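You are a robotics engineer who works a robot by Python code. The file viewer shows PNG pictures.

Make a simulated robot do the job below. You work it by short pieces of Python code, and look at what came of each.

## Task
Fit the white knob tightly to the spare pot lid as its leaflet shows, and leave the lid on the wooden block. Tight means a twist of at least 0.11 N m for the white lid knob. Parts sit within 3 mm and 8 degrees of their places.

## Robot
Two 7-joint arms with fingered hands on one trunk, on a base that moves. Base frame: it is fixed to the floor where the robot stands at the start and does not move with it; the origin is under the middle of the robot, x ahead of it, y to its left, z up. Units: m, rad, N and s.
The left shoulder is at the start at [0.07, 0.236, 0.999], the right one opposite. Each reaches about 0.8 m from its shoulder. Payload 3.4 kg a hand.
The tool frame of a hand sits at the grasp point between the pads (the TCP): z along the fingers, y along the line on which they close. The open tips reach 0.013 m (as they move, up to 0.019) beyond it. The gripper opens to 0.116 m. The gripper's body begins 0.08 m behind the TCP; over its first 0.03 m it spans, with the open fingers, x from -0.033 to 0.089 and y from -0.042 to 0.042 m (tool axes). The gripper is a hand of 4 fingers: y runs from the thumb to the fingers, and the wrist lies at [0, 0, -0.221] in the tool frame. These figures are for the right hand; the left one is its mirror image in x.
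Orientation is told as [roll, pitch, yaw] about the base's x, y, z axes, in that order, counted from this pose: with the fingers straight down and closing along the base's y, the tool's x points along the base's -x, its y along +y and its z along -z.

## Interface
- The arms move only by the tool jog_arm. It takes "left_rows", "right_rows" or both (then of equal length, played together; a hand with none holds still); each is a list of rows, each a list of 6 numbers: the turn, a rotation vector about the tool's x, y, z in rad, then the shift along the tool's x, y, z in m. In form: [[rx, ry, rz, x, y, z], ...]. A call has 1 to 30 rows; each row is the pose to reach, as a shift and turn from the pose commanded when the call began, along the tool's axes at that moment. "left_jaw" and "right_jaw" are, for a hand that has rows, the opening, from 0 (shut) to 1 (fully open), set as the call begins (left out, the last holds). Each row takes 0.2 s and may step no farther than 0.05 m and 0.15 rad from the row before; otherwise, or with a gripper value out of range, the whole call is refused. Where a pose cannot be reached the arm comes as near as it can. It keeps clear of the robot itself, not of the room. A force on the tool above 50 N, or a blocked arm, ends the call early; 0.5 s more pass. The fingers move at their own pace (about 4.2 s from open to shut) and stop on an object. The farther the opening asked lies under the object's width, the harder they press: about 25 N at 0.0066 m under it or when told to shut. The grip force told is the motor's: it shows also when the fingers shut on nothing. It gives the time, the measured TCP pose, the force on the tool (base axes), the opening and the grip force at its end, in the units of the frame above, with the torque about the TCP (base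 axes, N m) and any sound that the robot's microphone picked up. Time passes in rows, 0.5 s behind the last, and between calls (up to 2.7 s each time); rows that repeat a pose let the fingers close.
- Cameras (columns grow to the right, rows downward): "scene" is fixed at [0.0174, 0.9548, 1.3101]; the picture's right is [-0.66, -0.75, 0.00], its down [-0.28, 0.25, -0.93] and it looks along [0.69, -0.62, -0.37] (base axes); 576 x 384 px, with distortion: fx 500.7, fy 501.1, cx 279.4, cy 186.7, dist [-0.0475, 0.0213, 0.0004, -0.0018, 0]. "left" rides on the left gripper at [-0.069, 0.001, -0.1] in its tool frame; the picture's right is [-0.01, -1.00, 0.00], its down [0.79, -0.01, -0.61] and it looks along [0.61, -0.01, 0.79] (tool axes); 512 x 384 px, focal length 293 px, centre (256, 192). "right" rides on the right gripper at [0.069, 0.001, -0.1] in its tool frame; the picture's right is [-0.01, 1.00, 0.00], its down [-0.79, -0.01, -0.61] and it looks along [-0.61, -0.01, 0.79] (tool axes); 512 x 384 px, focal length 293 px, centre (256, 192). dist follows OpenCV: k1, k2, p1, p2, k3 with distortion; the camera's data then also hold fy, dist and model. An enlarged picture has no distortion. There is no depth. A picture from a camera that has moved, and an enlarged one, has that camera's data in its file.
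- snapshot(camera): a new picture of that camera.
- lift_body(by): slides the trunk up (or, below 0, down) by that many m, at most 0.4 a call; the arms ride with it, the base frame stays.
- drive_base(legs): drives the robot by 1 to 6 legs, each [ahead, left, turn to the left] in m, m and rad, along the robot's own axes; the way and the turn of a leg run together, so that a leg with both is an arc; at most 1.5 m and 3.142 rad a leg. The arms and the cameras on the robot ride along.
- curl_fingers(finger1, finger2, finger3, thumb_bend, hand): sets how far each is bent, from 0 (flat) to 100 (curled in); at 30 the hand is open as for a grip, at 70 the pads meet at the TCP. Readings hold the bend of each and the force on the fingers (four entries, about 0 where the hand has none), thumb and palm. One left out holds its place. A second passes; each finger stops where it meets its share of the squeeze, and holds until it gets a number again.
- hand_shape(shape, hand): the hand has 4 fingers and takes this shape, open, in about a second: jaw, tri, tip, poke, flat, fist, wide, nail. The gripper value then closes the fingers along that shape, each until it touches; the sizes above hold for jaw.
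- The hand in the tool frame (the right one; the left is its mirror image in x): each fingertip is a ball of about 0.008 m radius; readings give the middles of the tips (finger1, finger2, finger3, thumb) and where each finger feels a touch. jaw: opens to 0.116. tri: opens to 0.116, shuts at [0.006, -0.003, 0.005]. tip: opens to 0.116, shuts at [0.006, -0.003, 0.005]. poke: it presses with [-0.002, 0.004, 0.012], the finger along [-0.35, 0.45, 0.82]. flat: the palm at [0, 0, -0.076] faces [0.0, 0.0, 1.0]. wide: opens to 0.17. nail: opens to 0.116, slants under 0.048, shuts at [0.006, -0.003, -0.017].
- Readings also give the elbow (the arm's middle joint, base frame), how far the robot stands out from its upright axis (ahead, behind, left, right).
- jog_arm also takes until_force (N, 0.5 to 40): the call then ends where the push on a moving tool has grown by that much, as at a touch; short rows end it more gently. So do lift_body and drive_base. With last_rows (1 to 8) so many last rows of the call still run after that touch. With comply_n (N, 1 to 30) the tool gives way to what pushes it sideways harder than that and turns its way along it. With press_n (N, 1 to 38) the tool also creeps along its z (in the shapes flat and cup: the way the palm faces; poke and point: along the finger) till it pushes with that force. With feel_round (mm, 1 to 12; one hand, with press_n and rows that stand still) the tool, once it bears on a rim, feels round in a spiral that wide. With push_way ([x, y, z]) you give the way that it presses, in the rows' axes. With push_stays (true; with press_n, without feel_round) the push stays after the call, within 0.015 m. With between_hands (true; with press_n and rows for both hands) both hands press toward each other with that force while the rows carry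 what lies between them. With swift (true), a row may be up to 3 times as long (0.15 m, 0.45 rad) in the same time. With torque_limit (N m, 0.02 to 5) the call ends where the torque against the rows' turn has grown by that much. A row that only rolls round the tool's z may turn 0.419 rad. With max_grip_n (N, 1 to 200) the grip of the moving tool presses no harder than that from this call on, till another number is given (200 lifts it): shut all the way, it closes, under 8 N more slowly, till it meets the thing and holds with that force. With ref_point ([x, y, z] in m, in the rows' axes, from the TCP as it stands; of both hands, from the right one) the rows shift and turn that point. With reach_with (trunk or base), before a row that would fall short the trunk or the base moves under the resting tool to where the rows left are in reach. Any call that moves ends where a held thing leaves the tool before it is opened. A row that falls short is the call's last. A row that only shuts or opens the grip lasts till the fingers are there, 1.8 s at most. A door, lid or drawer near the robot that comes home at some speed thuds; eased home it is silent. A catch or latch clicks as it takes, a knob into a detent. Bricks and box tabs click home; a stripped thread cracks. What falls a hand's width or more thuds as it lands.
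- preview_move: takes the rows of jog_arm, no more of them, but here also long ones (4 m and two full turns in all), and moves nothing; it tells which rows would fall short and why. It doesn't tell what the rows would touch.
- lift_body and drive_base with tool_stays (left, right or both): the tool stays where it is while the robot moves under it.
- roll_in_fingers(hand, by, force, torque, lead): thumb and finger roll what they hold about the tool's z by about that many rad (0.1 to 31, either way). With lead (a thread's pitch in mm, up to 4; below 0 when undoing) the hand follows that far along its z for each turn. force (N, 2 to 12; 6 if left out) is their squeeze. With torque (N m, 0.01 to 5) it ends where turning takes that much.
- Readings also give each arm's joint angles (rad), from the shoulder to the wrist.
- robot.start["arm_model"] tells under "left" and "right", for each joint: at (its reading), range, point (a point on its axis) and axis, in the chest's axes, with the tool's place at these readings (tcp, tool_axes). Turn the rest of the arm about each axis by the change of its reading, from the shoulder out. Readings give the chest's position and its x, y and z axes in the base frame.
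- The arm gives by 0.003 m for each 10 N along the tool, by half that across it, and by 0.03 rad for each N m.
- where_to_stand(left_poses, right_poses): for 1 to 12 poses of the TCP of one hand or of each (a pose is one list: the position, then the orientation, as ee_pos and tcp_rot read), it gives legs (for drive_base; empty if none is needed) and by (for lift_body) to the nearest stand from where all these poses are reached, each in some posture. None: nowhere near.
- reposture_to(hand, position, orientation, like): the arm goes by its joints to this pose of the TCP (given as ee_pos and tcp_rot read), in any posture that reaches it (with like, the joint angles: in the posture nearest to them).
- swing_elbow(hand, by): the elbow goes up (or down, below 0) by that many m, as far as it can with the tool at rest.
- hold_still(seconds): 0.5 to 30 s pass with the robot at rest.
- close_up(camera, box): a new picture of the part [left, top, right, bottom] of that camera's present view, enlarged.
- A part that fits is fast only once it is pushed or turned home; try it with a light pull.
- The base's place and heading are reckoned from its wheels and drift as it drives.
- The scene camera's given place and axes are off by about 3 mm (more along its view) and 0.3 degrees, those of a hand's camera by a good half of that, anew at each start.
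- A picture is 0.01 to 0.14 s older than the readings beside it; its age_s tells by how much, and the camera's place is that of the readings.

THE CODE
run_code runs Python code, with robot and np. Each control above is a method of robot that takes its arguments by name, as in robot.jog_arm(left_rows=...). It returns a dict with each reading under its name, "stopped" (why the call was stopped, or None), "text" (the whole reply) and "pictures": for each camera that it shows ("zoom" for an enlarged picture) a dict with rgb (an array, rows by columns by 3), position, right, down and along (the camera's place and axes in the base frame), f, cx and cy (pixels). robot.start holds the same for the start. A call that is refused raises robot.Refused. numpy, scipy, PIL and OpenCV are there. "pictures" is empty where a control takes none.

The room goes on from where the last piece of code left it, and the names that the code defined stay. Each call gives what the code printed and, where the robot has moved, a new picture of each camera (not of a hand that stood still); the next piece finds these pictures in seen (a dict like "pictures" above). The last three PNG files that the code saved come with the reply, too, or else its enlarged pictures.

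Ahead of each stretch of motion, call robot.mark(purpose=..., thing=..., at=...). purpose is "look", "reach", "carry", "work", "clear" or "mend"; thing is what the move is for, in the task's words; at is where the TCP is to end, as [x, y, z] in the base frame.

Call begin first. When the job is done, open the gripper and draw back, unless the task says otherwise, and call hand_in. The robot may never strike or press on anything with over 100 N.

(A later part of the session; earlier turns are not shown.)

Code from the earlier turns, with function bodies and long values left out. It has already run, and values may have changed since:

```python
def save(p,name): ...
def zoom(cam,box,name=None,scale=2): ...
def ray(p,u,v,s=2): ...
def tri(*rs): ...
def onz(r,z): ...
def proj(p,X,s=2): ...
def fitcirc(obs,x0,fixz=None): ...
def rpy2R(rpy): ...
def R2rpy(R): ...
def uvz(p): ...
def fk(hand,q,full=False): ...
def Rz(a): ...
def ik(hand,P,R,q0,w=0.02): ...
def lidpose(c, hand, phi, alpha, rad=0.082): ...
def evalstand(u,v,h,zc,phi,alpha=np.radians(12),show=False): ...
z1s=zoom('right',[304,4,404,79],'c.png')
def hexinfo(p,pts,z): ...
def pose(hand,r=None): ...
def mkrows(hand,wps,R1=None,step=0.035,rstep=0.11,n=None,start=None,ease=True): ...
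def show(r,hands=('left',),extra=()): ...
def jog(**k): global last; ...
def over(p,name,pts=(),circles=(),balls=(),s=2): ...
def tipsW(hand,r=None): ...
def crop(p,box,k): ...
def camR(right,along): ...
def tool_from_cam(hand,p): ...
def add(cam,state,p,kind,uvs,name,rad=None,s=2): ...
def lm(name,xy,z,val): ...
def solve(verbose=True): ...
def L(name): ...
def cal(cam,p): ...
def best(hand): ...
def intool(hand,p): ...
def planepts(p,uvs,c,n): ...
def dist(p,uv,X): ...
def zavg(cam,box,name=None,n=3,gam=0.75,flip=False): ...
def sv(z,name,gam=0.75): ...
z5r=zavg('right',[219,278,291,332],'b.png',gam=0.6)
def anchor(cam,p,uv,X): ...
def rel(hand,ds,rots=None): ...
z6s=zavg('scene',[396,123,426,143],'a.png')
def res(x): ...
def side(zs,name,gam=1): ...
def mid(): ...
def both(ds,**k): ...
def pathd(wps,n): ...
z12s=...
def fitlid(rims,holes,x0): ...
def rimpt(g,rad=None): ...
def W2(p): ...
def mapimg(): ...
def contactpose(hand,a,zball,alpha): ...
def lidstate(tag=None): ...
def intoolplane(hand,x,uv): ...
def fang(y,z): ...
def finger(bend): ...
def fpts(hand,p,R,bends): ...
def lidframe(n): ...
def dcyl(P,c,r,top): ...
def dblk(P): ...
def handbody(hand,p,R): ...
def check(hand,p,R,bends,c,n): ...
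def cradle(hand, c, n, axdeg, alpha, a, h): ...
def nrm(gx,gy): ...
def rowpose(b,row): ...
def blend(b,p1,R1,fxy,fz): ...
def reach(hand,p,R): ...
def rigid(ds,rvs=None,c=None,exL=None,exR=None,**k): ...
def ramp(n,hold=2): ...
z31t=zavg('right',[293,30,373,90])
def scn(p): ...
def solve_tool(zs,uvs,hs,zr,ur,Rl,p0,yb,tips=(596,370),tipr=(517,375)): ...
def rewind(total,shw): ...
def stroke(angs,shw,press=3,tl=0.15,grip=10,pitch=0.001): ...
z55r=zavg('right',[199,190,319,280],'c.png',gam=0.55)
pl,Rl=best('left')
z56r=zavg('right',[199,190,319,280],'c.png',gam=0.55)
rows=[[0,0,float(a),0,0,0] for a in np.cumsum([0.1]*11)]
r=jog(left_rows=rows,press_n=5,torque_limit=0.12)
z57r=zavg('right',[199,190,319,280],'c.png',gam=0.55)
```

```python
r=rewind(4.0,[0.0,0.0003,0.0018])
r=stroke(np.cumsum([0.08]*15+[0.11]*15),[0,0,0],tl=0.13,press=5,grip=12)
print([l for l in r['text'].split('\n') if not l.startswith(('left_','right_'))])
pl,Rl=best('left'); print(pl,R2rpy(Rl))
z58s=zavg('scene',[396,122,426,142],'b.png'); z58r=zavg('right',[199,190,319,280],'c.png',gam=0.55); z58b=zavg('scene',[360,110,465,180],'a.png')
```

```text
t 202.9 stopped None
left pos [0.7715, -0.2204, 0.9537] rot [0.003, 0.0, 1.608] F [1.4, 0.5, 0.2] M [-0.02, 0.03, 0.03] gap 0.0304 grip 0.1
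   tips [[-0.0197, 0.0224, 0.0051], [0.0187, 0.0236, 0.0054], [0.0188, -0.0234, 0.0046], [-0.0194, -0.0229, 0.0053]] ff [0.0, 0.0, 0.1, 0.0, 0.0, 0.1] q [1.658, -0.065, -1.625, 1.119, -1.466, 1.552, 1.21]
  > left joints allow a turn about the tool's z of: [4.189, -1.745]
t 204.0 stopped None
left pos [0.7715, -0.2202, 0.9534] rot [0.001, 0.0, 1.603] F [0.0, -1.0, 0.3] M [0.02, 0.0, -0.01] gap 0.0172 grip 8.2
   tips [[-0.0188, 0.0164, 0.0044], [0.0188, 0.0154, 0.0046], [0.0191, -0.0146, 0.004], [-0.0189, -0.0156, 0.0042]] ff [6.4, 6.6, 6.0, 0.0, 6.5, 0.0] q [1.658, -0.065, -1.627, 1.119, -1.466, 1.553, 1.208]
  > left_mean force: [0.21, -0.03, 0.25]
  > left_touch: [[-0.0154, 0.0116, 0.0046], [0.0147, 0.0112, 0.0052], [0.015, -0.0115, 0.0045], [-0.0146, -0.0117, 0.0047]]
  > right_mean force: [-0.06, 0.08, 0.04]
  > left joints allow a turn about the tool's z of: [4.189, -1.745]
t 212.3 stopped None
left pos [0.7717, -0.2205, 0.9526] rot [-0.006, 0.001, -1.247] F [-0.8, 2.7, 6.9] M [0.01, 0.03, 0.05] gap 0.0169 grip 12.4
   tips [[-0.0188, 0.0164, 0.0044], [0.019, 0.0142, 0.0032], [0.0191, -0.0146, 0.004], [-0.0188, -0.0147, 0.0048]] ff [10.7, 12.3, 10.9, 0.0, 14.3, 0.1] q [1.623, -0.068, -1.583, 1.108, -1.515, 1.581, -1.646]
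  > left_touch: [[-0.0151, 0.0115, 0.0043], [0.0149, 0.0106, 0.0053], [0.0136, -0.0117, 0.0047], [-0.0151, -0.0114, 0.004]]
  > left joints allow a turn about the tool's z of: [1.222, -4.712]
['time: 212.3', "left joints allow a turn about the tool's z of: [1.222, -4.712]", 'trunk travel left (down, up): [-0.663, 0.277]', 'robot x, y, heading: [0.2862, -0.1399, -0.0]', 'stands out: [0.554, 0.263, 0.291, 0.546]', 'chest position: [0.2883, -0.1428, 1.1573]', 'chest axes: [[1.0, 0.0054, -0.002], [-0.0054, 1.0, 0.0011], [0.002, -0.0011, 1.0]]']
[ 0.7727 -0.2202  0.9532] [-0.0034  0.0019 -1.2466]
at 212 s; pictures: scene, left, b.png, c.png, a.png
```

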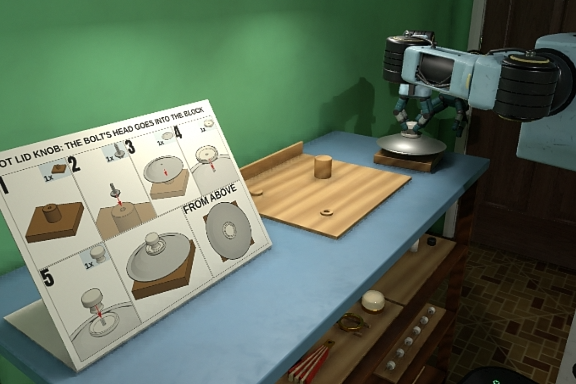

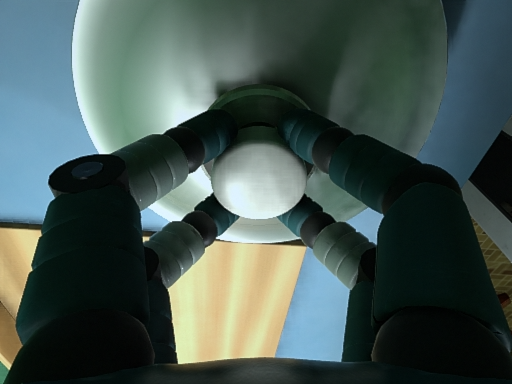

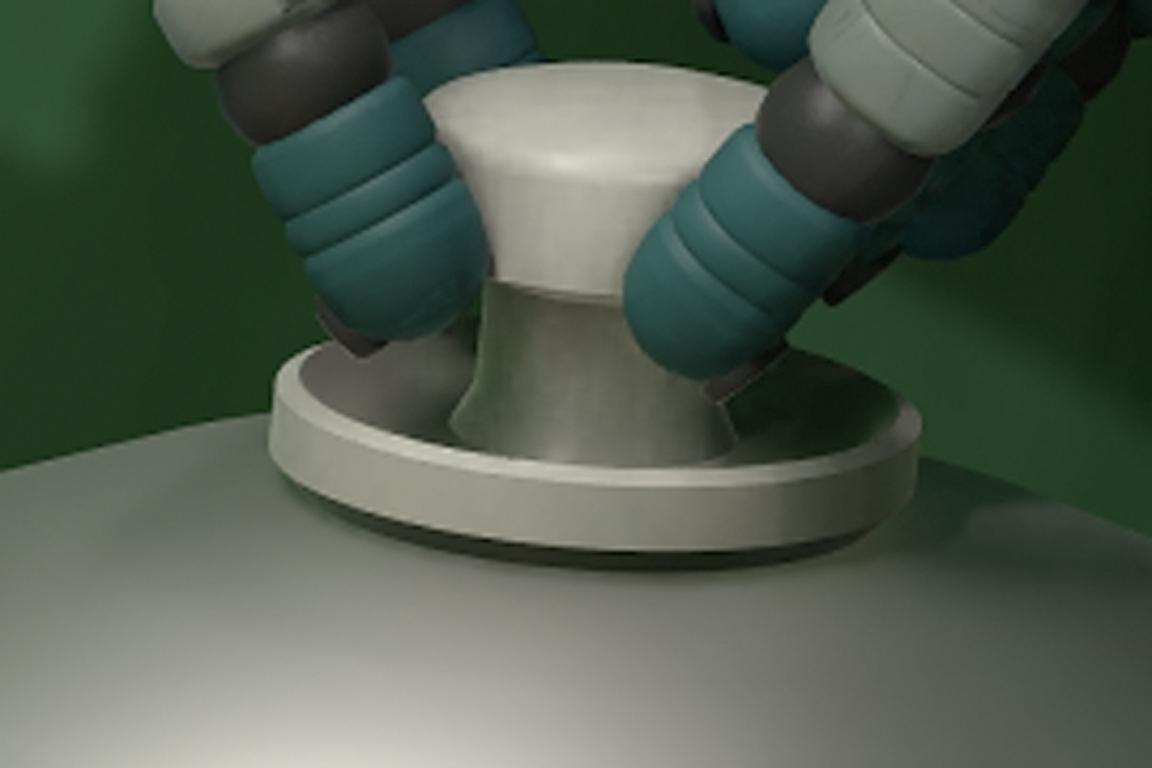

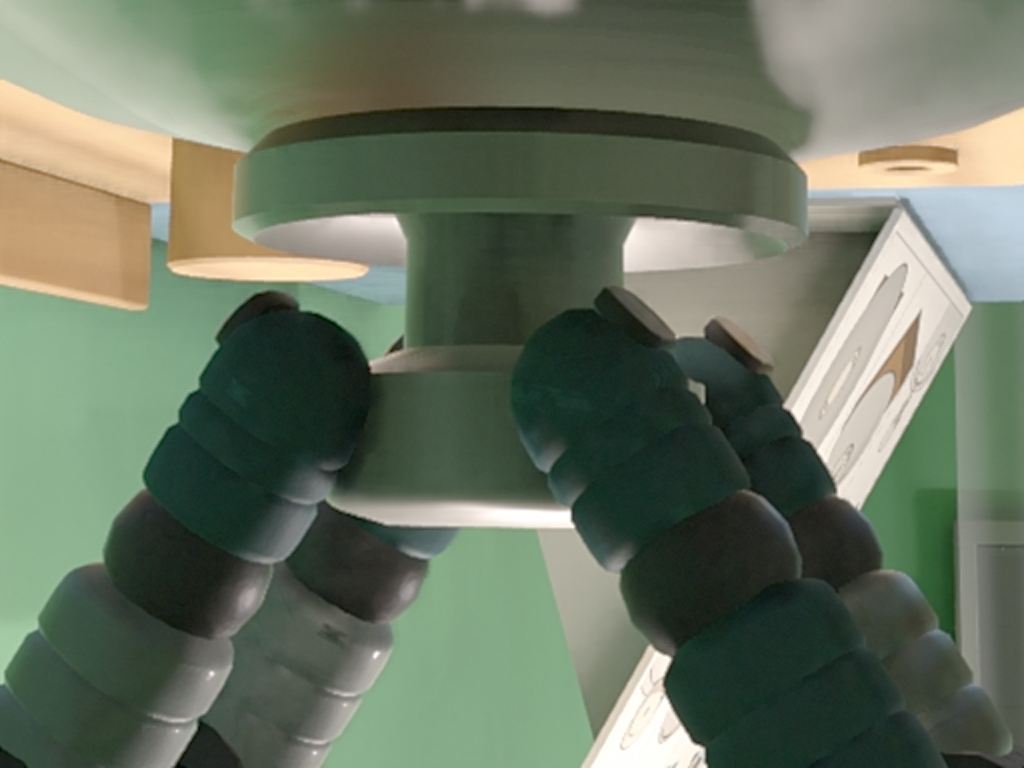

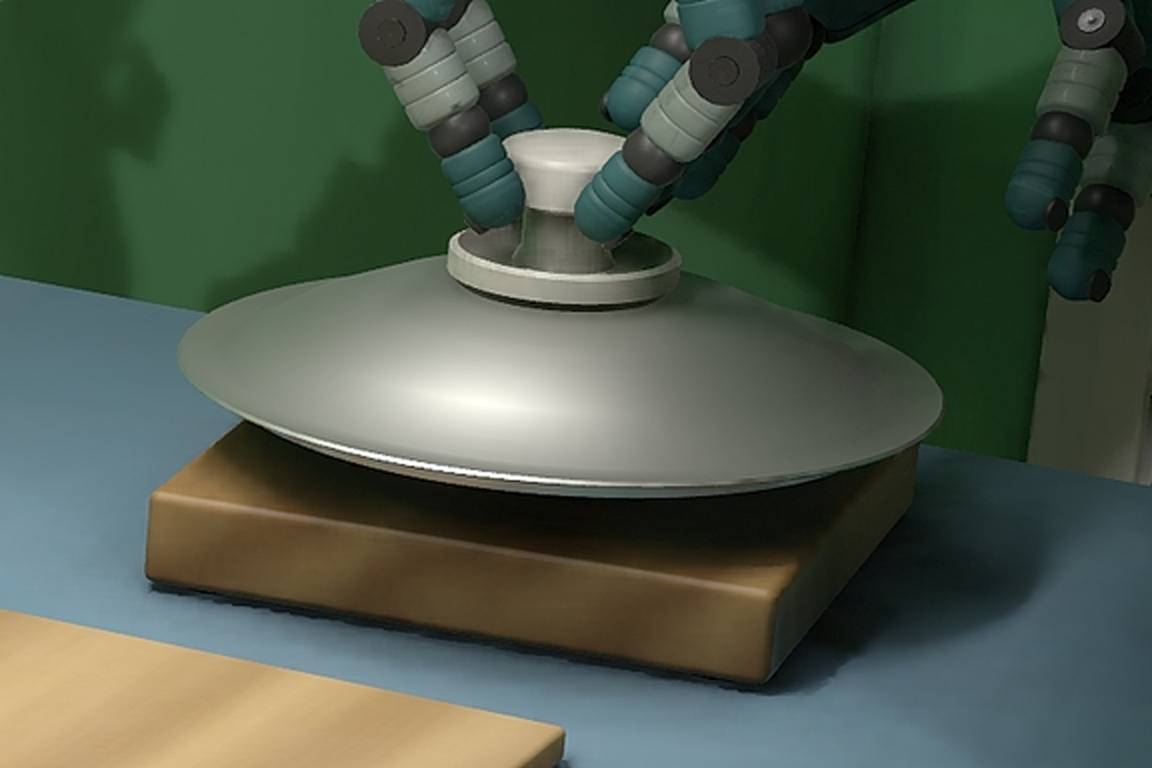

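```python
s=robot.snapshot(camera='right'); print(list(s.keys())); print(s['text'][:400])
side([z55r,z57r,z56r,z58r],'a.png',0.55)
zq=zavg('right',[220,195,300,255],'b.png',gam=0.55)
```

```text
['stopped', 'text', 'taken', 'pictures']
taken
at 212 s; pictures: b.png
```

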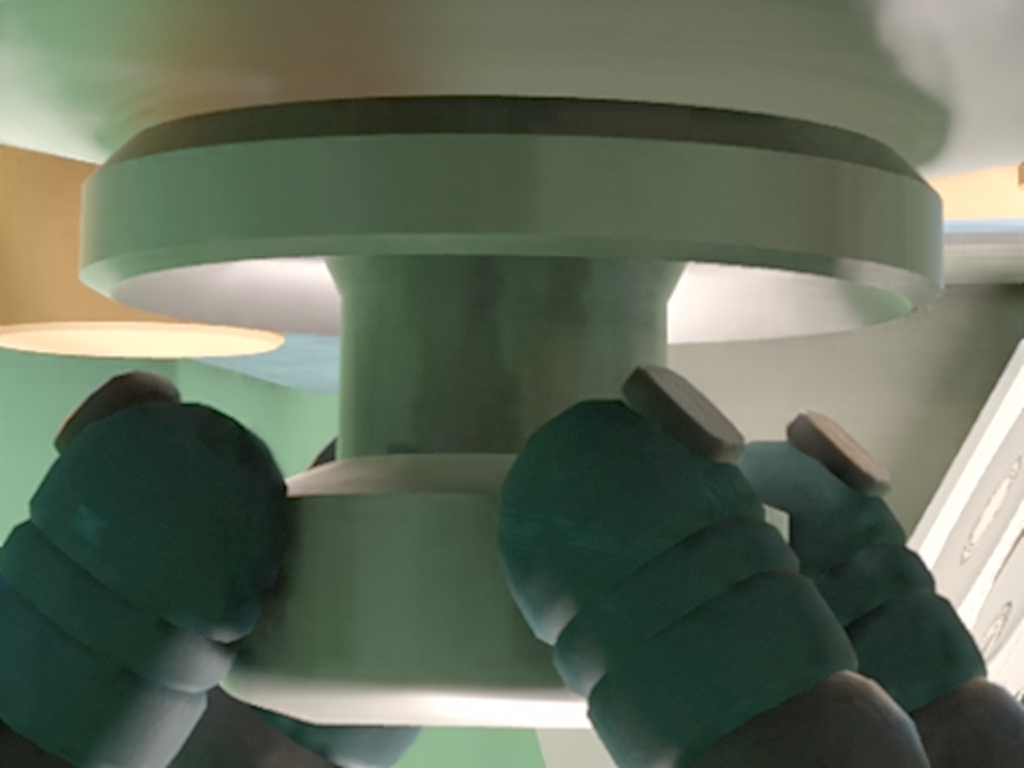

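```python
sh=pose('left')[1].T@np.array([-0.0001,0.0004,0])
rows=[[0,0,float(a),*map(float,sh)] for a in np.cumsum([0.077]*15)]
r=jog(left_rows=rows,press_n=5,torque_limit=0.11)
print([l for l in r['text'].split('\n') if not l.startswith(('left_','right_'))])
z59s=zavg('scene',[396,122,426,142],'b.png'); z59r=zavg('right',[199,190,319,280],'c.png',gam=0.55); z59b=zavg('scene',[360,110,465,180],'a.png')
```

```text
t 216.3 stopped None
left pos [0.7721, -0.2208, 0.9527] rot [-0.001, -0.005, -2.404] F [-1.9, 0.3, 3.8] M [-0.02, -0.01, 0.01] gap 0.0169 grip 12.2
   tips [[-0.0188, 0.0164, 0.0044], [0.019, 0.0142, 0.0032], [0.0191, -0.0146, 0.004], [-0.0188, -0.0147, 0.0048]] ff [10.5, 11.5, 12.5, 0.0, 16.5, 0.0] q [1.614, -0.065, -1.569, 1.11, -1.527, 1.587, -2.805]
  > left_touch: [[-0.0151, 0.012, 0.0045], [0.0156, 0.0104, 0.0046], [0.0138, -0.012, 0.0039], [-0.0152, -0.0119, 0.0049]]
  > left joints allow a turn about the tool's z of: [0.175, -5.76]
['time: 216.3', "left joints allow a turn about the tool's z of: [0.175, -5.76]", 'trunk travel left (down, up): [-0.663, 0.277]', 'robot x, y, heading: [0.2862, -0.1399, -0.0]', 'stands out: [0.554, 0.263, 0.29, 0.546]', 'chest position: [0.2887, -0.1431, 1.1573]', 'chest axes: [[1.0, 0.0055, -0.0024], [-0.0055, 1.0, 0.0013], [0.0024, -0.0013, 1.0]]']
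at 216 s; pictures: scene, left, b.png, c.png, a.png
```

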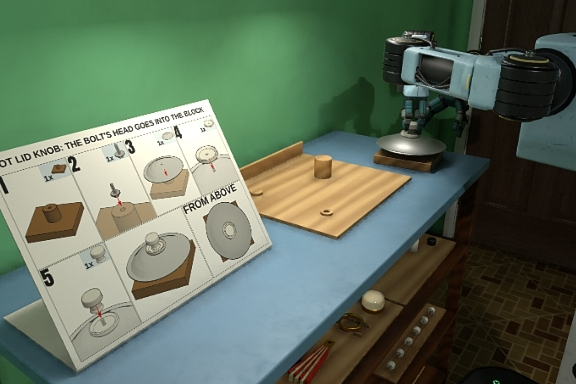

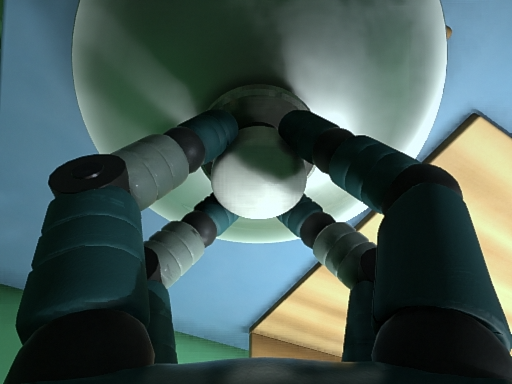

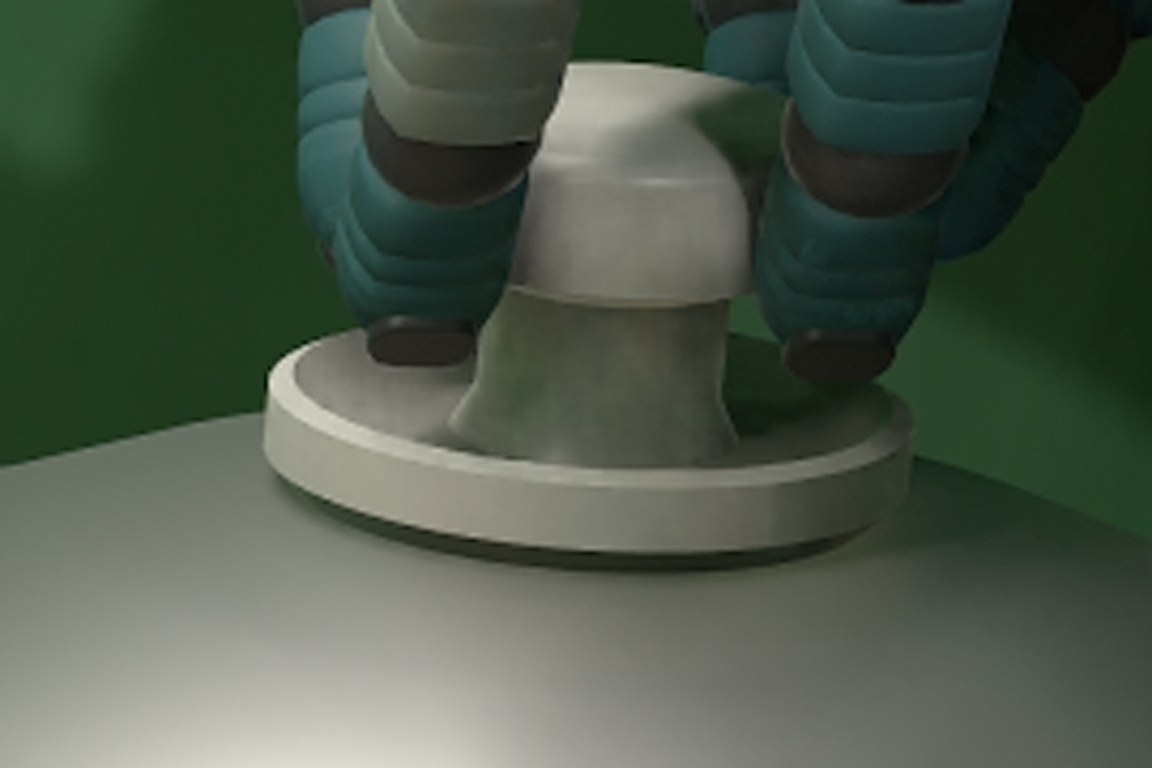

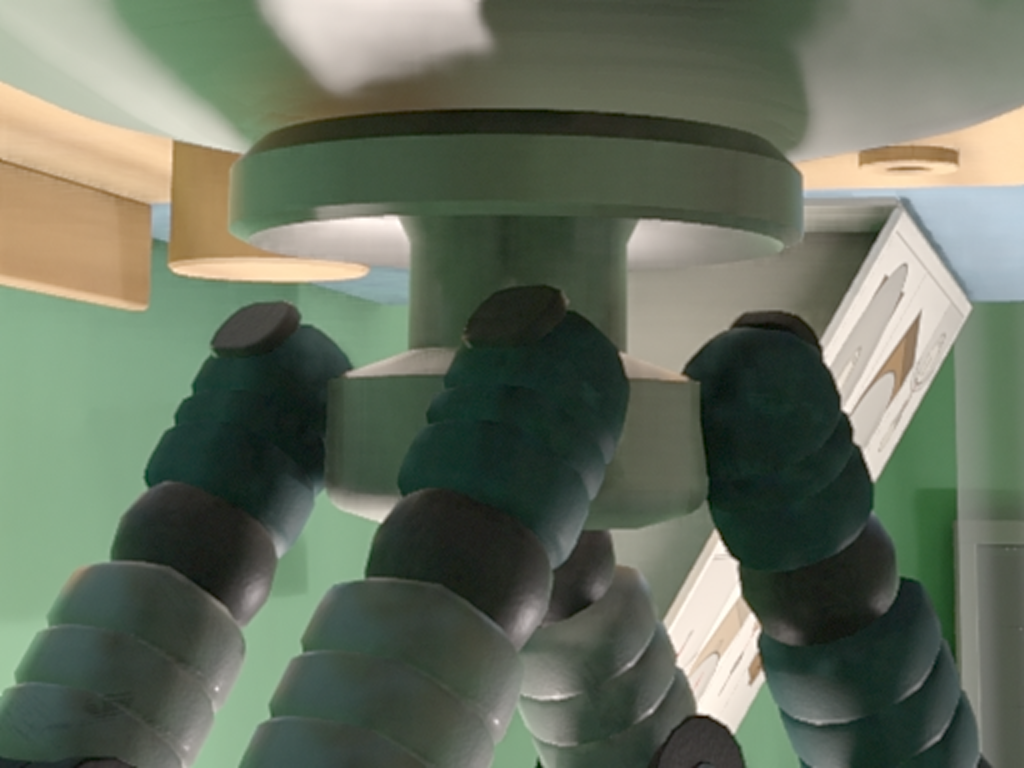

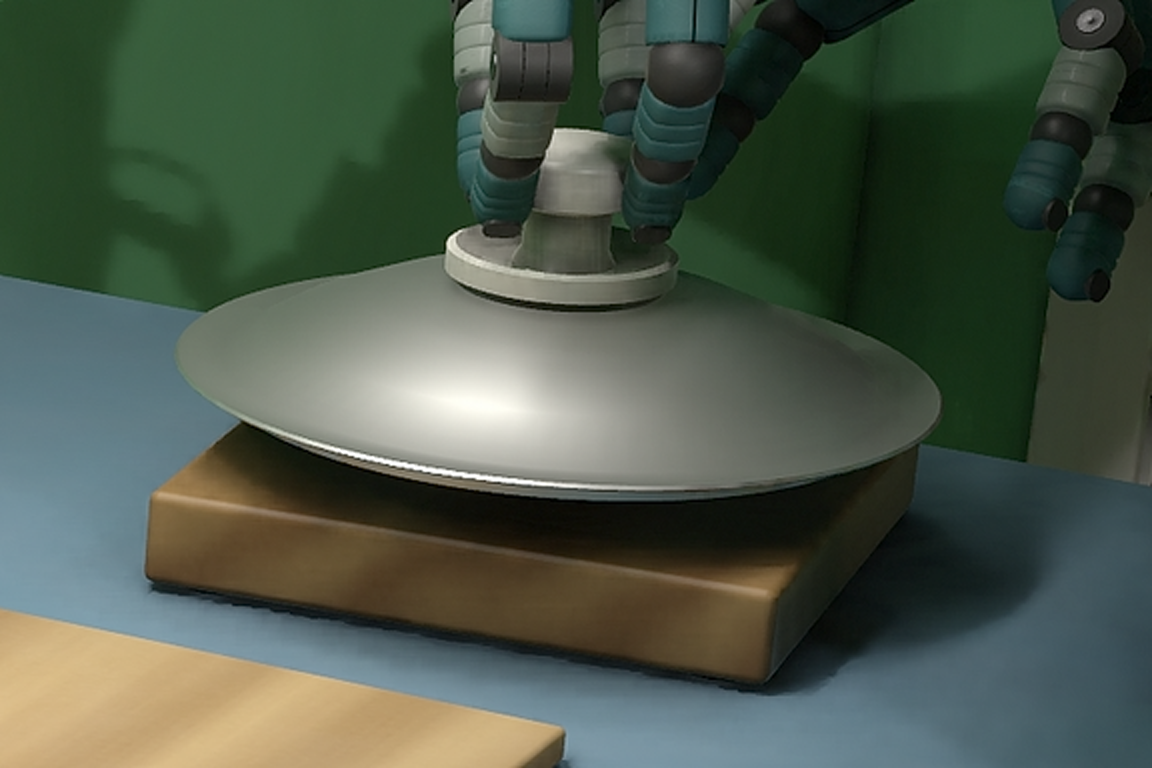

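```python
names=[k for k,v in globals().items() if isinstance(v,dict) and 'rgb' in v and 'f' in v]
out=[]
for k in names:
    p=globals()[k]
    try:
        uv=proj(p,L('sock'),1)[0]; dd=np.linalg.norm(np.array(p['position'])-L('sock')); h,w=np.asarray(p['rgb']).shape[:2]
        out.append((k,round(p['f']/dd/1000,1),bool(0<uv[0]<w and 0<uv[1]<h),np.round(p['position'],2).tolist()))
    except Exception as e: pass
for o in out: print(o)
zavg('scene',[15,135,150,255],'a.png'); zavg('scene',[90,175,144,225],'b.png')
```

```text
)
('z9d', np.float64(1.6), False, [0.88, 0.27, 0.97])
('z10s', np.float64(1.5), False, [0.02, 0.95, 1.31])
('z10lh', np.float64(5.1), False, [0.87, 0.26, 0.97])
('z10rh', np.float64(21.0), False, [0.79, -0.11, 0.97])
('z11s', np.float64(1.5), False, [0.02, 0.95, 1.31])
('z11lh', np.float64(5.1), False, [0.87, 0.26, 0.99])
('z11rh', np.float64(19.1), False, [0.79, -0.11, 0.99])
('z12s', np.float64(5.2), True, [0.02, 0.95, 1.31])
('z12lh', np.float64(12.9), False, [0.81, -0.05, 1.01])
('z12rh', np.float64(12.6), False, [0.73, -0.39, 1.01])
('z12w', np.float64(1.6), True, [0.02, 0.95, 1.31])
('z12a', np.float64(1.9), True, [0.02, 0.95, 1.31])
('z12b', np.float64(3.5), True, [0.73, -0.39, 1.01])
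('z12c', np.float64(1.5), True, [0.81, -0.05, 1.01])
('qa', np.float64(5.2), True, [0.01, 0.95, 1.31])
('qb', np.float64(5.2), True, [0.01, 0.95, 1.31])
('qc', np.float64(1.5), True, [0.81, -0.05, 1.01])
('z13s', np.float64(1.3), True, [0.02, 0.95, 1.31])
('z13l', np.float64(1.3), False, [0.83, 0.13, 0.98])
('z13r', np.float64(8.3), False, [0.79, -0.24, 0.97])
('z14s', np.float64(1.3), True, [0.02, 0.95, 1.31])
('z15s', np.float64(1.3), True, [0.02, 0.95, 1.31])
('z15l', np.float64(1.4), False, [0.82, 0.11, 1.0])
('z15r', np.float64(8.3), False, [0.79, -0.22, 0.97])
('z15a', np.float64(1.9), True, [0.02, 0.95, 1.31])
('q_', np.float64(2.2), False, [0.01, 0.95, 1.31])
('z16s', np.float64(1.3), True, [0.02, 0.95, 1.31])
('z16l', np.float64(1.3), True, [0.84, 0.15, 0.94])
('z16r', np.float64(7.6), False, [0.81, -0.22, 0.97])
('z17s', np.float64(1.3), True, [0.02, 0.95, 1.31])
('z17l', np.float64(1.3), True, [0.84, 0.15, 0.93])
('z17r', np.float64(10.4), False, [0.81, -0.22, 0.95])
('z18s', np.float64(1.3), True, [0.02, 0.95, 1.31])
('z18l', np.float64(1.3), True, [0.84, 0.15, 0.93])
('z18r', np.float64(10.3), False, [0.81, -0.22, 0.95])
('z19s', np.float64(1.3), True, [0.02, 0.95, 1.31])
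('z19l', np.float64(1.0), True, [0.84, 0.13, 0.93])
('z19r', np.float64(10.0), False, [0.81, -0.21, 0.95])
('z20s', np.float64(1.3), True, [0.02, 0.95, 1.31])
('z20l', np.float64(1.0), True, [0.84, 0.13, 0.93])
('z20r', np.float64(9.1), False, [0.81, -0.21, 0.95])
('z21s', np.float64(1.3), True, [0.02, 0.95, 1.31])
('z21l', np.float64(1.0), True, [0.84, 0.13, 0.93])
('z21r', np.float64(9.3), False, [0.81, -0.21, 0.95])
('z22s', np.float64(1.3), True, [0.02, 0.95, 1.31])
('z22l', np.float64(1.3), True, [0.84, 0.12, 0.97])
('z22r', np.float64(7.7), False, [0.81, -0.22, 0.97])
('za', np.float64(5.2), False, [0.02, 0.95, 1.31])
('zb_', np.float64(7.7), False, [0.81, -0.22, 0.97])
('z23s', np.float64(1.3), True, [0.02, 0.95, 1.31])
('z23l', np.float64(1.1), True, [0.84, 0.12, 0.97])
('z23r', np.float64(7.3), False, [0.81, -0.22, 0.97])
('z24s', np.float64(1.3), True, [0.02, 0.95, 1.31])
('z25s', np.float64(1.3), True, [0.02, 0.95, 1.31])
('z25l', np.float64(1.0), True, [0.84, 0.15, 0.91])
('z25r', np.float64(9.1), False, [0.82, -0.22, 0.93])
('z26s', np.float64(1.3), True, [0.02, 0.95, 1.31])
('z26l', np.float64(1.0), True, [0.84, 0.15, 0.91])
('z26r', np.float64(9.0), False, [0.82, -0.23, 0.93])
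('z27s', np.float64(1.3), True, [0.02, 0.95, 1.31])
('z27l', np.float64(1.1), True, [0.83, 0.15, 0.9])
('z27r', np.float64(8.8), False, [0.82, -0.22, 0.93])
('z28s', np.float64(1.3), True, [0.02, 0.95, 1.31])
('z28l', np.float64(1.1), True, [0.83, 0.15, 0.91])
('z28r', np.float64(10.1), False, [0.82, -0.22, 0.93])
('z29s', np.float64(1.3), True, [0.02, 0.95, 1.31])
('z29r', np.float64(10.1), False, [0.82, -0.22, 0.93])
('d1', np.float64(5.2), False, [0.02, 0.95, 1.31])
('z30s', np.float64(1.3), True, [0.02, 0.95, 1.31])
('z30l', np.float64(1.3), True, [0.84, 0.14, 0.94])
('z30r', np.float64(7.7), False, [0.82, -0.23, 0.96])
('z31l', np.float64(1.7), True, [0.81, 0.05, 0.99])
('z31r', np.float64(3.9), False, [0.79, -0.31, 1.0])
('z31t', np.float64(15.5), True, [0.79, -0.31, 1.0])
('z32s', np.float64(1.9), True, [0.02, 0.95, 1.31])
('z32l', np.float64(2.6), True, [0.79, -0.04, 0.96])
('z32r', np.float64(2.5), True, [0.77, -0.41, 0.96])
('z33s', np.float64(5.2), False, [0.02, 0.95, 1.31])
('z33l', np.float64(2.5), True, [0.79, -0.04, 0.96])
('z33r', np.float64(2.5), True, [0.77, -0.4, 0.96])
('z34l', np.float64(2.6), True, [0.79, -0.04, 0.94])
('z34r', np.float64(2.6), True, [0.77, -0.4, 0.95])
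('z34s', np.float64(1.9), True, [0.02, 0.95, 1.31])
('z35l', np.float64(2.6), True, [0.79, -0.04, 0.93])
('z35r', np.float64(2.6), True, [0.77, -0.4, 0.93])
('z35s', np.float64(1.9), True, [0.02, 0.95, 1.31])
('z36s', np.float64(1.9), True, [0.02, 0.95, 1.31])
('z36r', np.float64(2.4), True, [0.77, -0.47, 0.96])
('b1', np.float64(5.2), True, [0.02, 0.95, 1.31])
('b2', np.float64(9.7), True, [0.77, -0.47, 0.96])
('b3', np.float64(10.0), True, [0.8, 0.02, 0.98])
('d2', np.float64(1.2), False, [0.02, 0.95, 1.31])
('z37l', np.float64(1.3), False, [0.87, 0.34, 1.0])
('z37s', np.float64(2.6), False, [0.02, 0.95, 1.31])
('qt', np.float64(0.7), False, [-0.07, 0.0, -0.1])
('z38l', np.float64(1.3), False, [0.87, 0.34, 0.98])
('z38s', np.float64(2.6), False, [0.02, 0.95, 1.31])
('z39l', np.float64(1.3), False, [0.87, 0.34, 0.98])
('z39s', np.float64(2.6), False, [0.02, 0.95, 1.31])
('z40l', np.float64(4.8), True, [0.78, -0.15, 1.06])
('z40s', np.float64(4.7), True, [0.02, 0.95, 1.31])
('z40r', np.float64(4.8), True, [0.77, -0.48, 0.96])
('zf', np.float64(1.9), True, [0.78, -0.15, 1.06])
('z41l', np.float64(16.7), False, [0.78, -0.15, 1.05])
('z41s', np.float64(4.7), True, [0.02, 0.95, 1.31])
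('z41r', np.float64(4.8), True, [0.77, -0.48, 0.96])
('z42l', np.float64(9.4), True, [0.78, -0.15, 1.04])
('z42s', np.float64(4.7), True, [0.02, 0.95, 1.31])
('z42r', np.float64(4.8), True, [0.77, -0.48, 0.96])
('z43s', np.float64(4.7), True, [0.02, 0.95, 1.31])
('z43r', np.float64(4.8), True, [0.77, -0.48, 0.96])
('z43l', np.float64(5.8), True, [0.78, -0.15, 1.07])
('z44l', np.float64(3.2), False, [0.65, 0.03, 1.02])
('z44s', np.float64(2.7), False, [0.02, 0.95, 1.31])
('z45s', np.float64(5.2), False, [0.02, 0.95, 1.31])
('z45l', np.float64(5.1), False, [0.65, 0.03, 1.02])
('z46l', np.float64(3.9), False, [0.72, -0.0, 1.02])
('z46s', np.float64(2.7), False, [0.02, 0.95, 1.31])
('z47l', np.float64(4.1), False, [0.72, -0.01, 0.99])
('z47s', np.float64(2.7), False, [0.02, 0.95, 1.31])
('z48l', np.float64(4.1), False, [0.72, -0.0, 0.99])
('z48s', np.float64(5.2), False, [0.02, 0.95, 1.31])
('z49l', np.float64(5.6), True, [0.7, -0.22, 1.08])
('z49s', np.float64(4.7), True, [0.02, 0.95, 1.31])
('z49r', np.float64(4.8), True, [0.77, -0.48, 0.96])
('z50s', np.float64(4.7), True, [0.02, 0.95, 1.31])
('z50r', np.float64(4.8), True, [0.77, -0.48, 0.96])
('z51s', np.float64(4.7), True, [0.02, 0.95, 1.31])
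('z51r', np.float64(4.8), True, [0.77, -0.48, 0.96])
('z52l', np.float64(6.1), True, [0.71, -0.22, 1.06])
('z52s', np.float64(4.7), True, [0.02, 0.95, 1.31])
('z52r', np.float64(4.8), True, [0.77, -0.48, 0.96])
('z53s', np.float64(4.7), True, [0.02, 0.95, 1.31])
('z53r', np.float64(4.8), True, [0.77, -0.48, 0.96])
('z54s', np.float64(4.7), True, [0.02, 0.95, 1.31])
('z54r', np.float64(4.8), True, [0.77, -0.48, 0.96])
('z55s', np.float64(4.7), True, [0.02, 0.95, 1.31])
('z55r', np.float64(4.8), True, [0.77, -0.48, 0.96])
('z55b', np.float64(1.9), True, [0.02, 0.95, 1.31])
('z56s', np.float64(4.7), True, [0.02, 0.95, 1.31])
('z56r', np.float64(4.8), True, [0.77, -0.48, 0.96])
('z56b', np.float64(1.9), True, [0.02, 0.95, 1.31])
('z57s', np.float64(5.2), True, [0.02, 0.95, 1.31])
('z57r', np.float64(4.8), True, [0.77, -0.48, 0.96])
('z57l', np.float64(11.4), True, [0.72, -0.27, 1.05])
('z58s', np.float64(5.2), True, [0.02, 0.95, 1.31])
('z58r', np.float64(4.8), True, [0.77, -0.48, 0.96])
('z58b', np.float64(1.9), True, [0.02, 0.95, 1.31])
('zq', np.float64(7.3), True, [0.77, -0.48, 0.96])
('z59s', np.float64(5.2), True, [0.02, 0.95, 1.31])
('z59r', np.float64(4.8), True, [0.77, -0.48, 0.96])
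('z59b', np.float64(1.9), True, [0.02, 0.95, 1.31])
at 216 s; pictures: a.png, b.png
```

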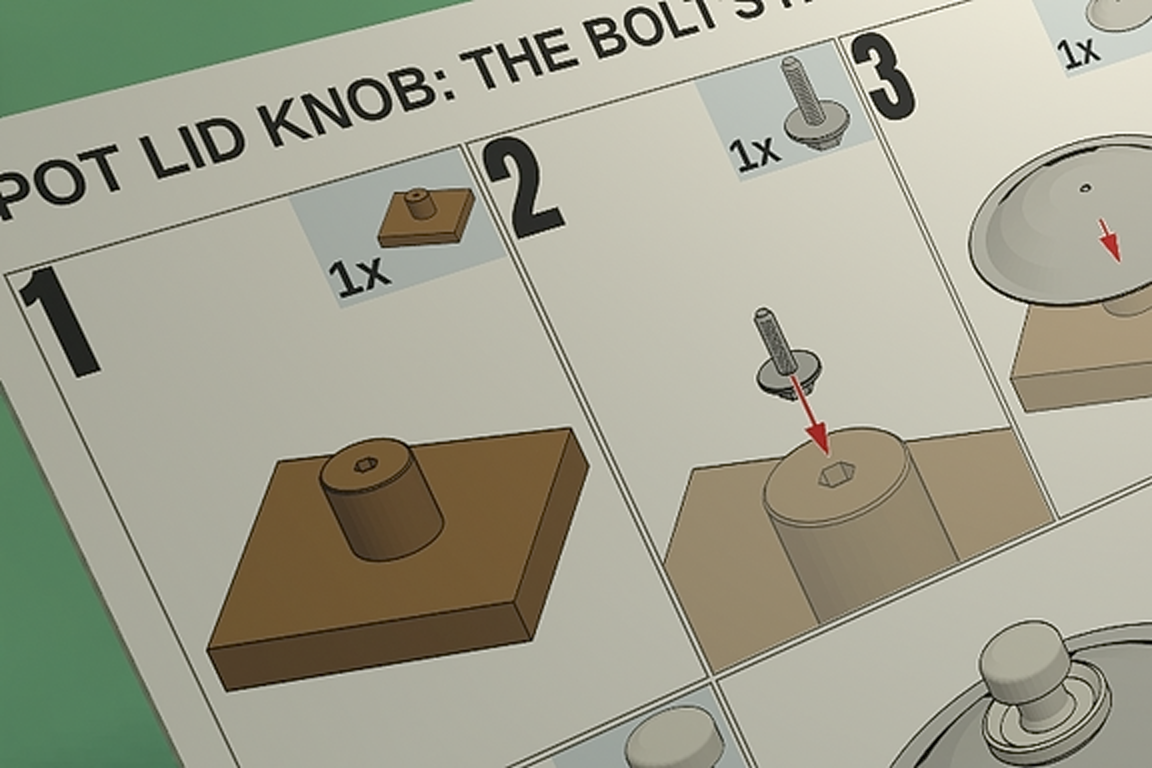

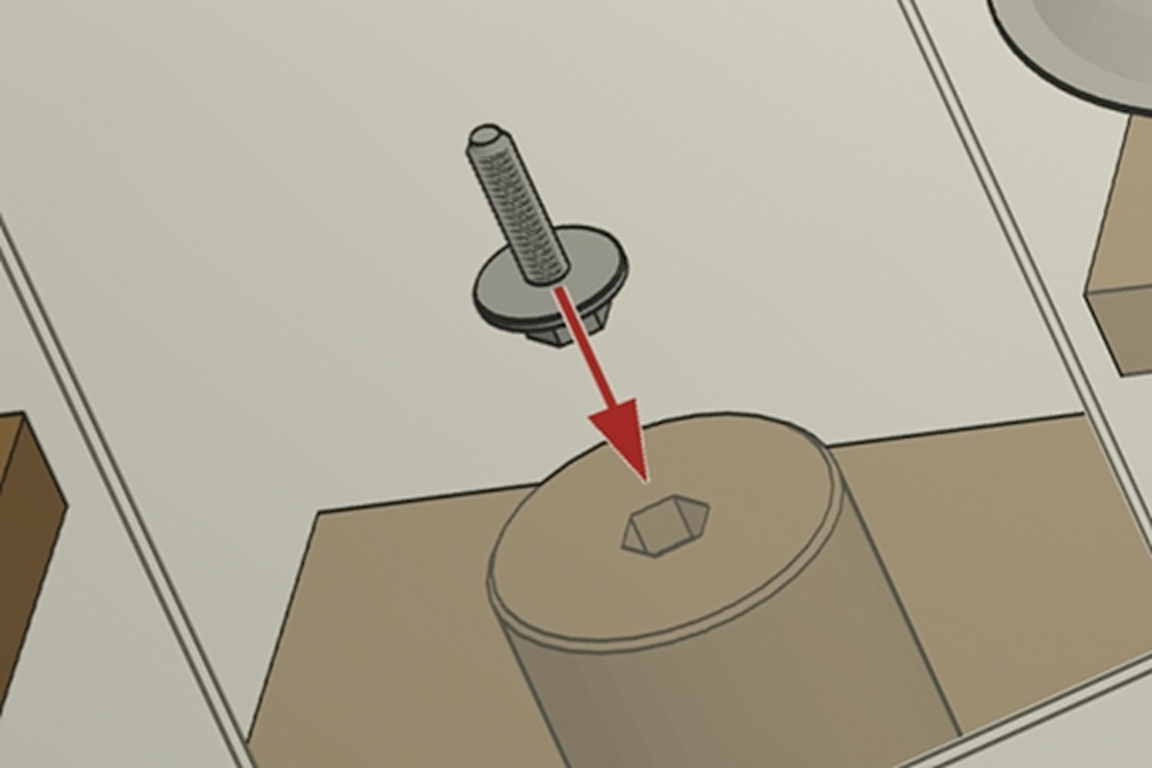

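```python
i9=[o[0] for o in out].index('z9d')
print([(o[0],float(o[1]),o[2],o[3]) for o in out[:i9]])
sv(z31t,'a.png',0.6); sv(z12s,'b.png',0.7)
```

```text
[('z', 7.6, False, [0.81, -0.22, 0.97]), ('zb', 5.2, True, [0.02, 0.95, 1.31]), ('zd', 6.6, False, [0.77, -0.41, 0.96]), ('zk', 5.2, False, [0.02, 0.95, 1.31]), ('zB', 2.2, True, [0.02, 0.95, 1.31]), ('zBr', 4.3, True, [0.43, -0.16, 1.19]), ('zkr', 4.3, False, [0.43, -0.16, 1.19]), ('zlr', 1.8, False, [0.43, -0.16, 1.19]), ('zBr2', 2.1, True, [0.43, -0.16, 1.19]), ('zs1', 0.8, False, [0.02, 0.95, 1.31]), ('zs2', 1.3, False, [0.43, -0.16, 1.19]), ('zs3', 1.8, False, [0.43, -0.16, 1.19]), ('zbase', 0.7, False, [0.53, 0.25, 1.26]), ('zc', 5.2, False, [0.02, 0.95, 1.31]), ('z1b', 5.3, False, [0.82, 0.11, 1.26]), ('z1k', 5.3, False, [0.82, 0.11, 1.26]), ('z1s', 5.2, True, [0.72, -0.3, 1.19]), ('zB2', 5.2, True, [0.02, 0.95, 1.31]), ('zB3', 2.2, True, [0.02, 0.95, 1.31]), ('z2b', 1.8, False, [0.68, 0.3, 1.03]), ('z2k', 3.5, False, [0.68, 0.3, 1.03]), ('z2s', 1.9, False, [0.02, 0.95, 1.31]), ('z2f', 1.8, False, [0.68, 0.3, 1.03]), ('z3b', 1.8, False, [0.68, 0.28, 0.98]), ('z3s', 3.3, False, [0.02, 0.95, 1.31]), ('cz', 3.3, False, [0.02, 0.95, 1.31]), ('z4b', 1.8, False, [0.68, 0.28, 1.04]), ('z4s', 4.1, False, [0.02, 0.95, 1.31]), ('z4h', 5.2, False, [0.02, 0.95, 1.31]), ('z4c', 3.6, False, [0.68, 0.28, 1.04]), ('z4d', 3.6, False, [0.68, 0.28, 1.04]), ('qh', 1.4, False, [-0.07, 0.0, -0.1]), ('qs', 4.7, True, [0.01, 0.95, 1.31]), ('z5s', 5.2, True, [0.02, 0.95, 1.31]), ('z5r', 8.0, True, [0.71, -0.46, 1.01]), ('z5l', 6.6, True, [0.78, -0.16, 1.05]), ('qr', 4.9, True, [0.77, -0.47, 0.96]), ('ql', 2.6, True, [0.79, -0.04, 0.96]), ('z6s', 5.2, True, [0.02, 0.95, 1.31]), ('z6r', 8.0, True, [0.71, -0.46, 1.01]), ('z6l', 6.9, True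, [0.78, -0.17, 1.05]), ('z7s', 5.2, True, [0.02, 0.95, 1.31]), ('z7r', 8.0, True, [0.71, -0.46, 1.01]), ('z7l', 7.3, True, [0.78, -0.17, 1.04]), ('z8s', 5.2, True, [0.02, 0.95, 1.31]), ('z8r', 7.2, True, [0.71, -0.46, 1.01]), ('sl', 1.6, True, [0.79, -0.14, 1.08]), ('z8l', 6.8, True, [0.79, -0.14, 1.08]), ('z8q', 4.1, True, [0.71, -0.46, 1.01]), ('z8k', 7.2, False, [0.71, -0.46, 1.01]), ('z8m', 2.2, False, [0.02, 0.95, 1.31]), ('z9l', 1.1, False, [0.88, 0.27, 0.97]), ('z9r', 5.1, False, [0.78, -0.13, 0.97]), ('z9lh', 4.9, False, [0.88, 0.27, 0.97]), ('z9rh', 23.6, False, [0.78, -0.13, 0.97])]
at 216 s; pictures: a.png, b.png
```

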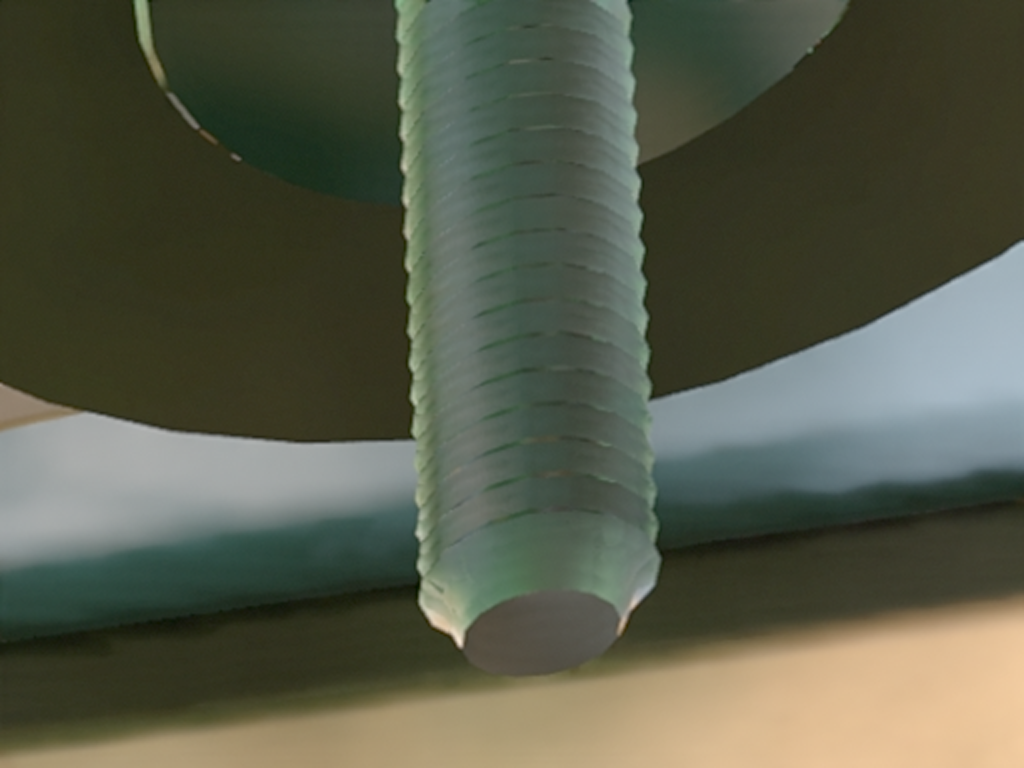

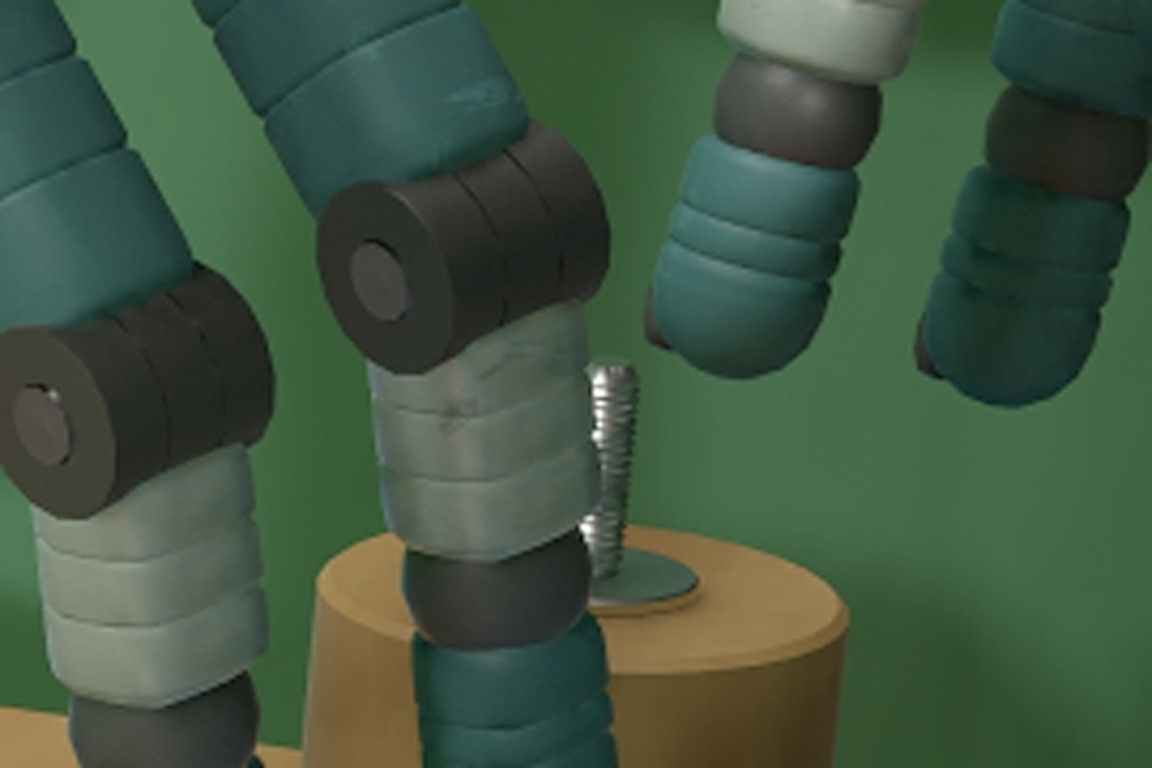

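```python
sv(z5r,'a.png',0.6); sv(z6s,'b.png',0.7); sv(z1s,'c.png',0.7)
```

```text
at 216 s; pictures: a.png, b.png, c.png
```

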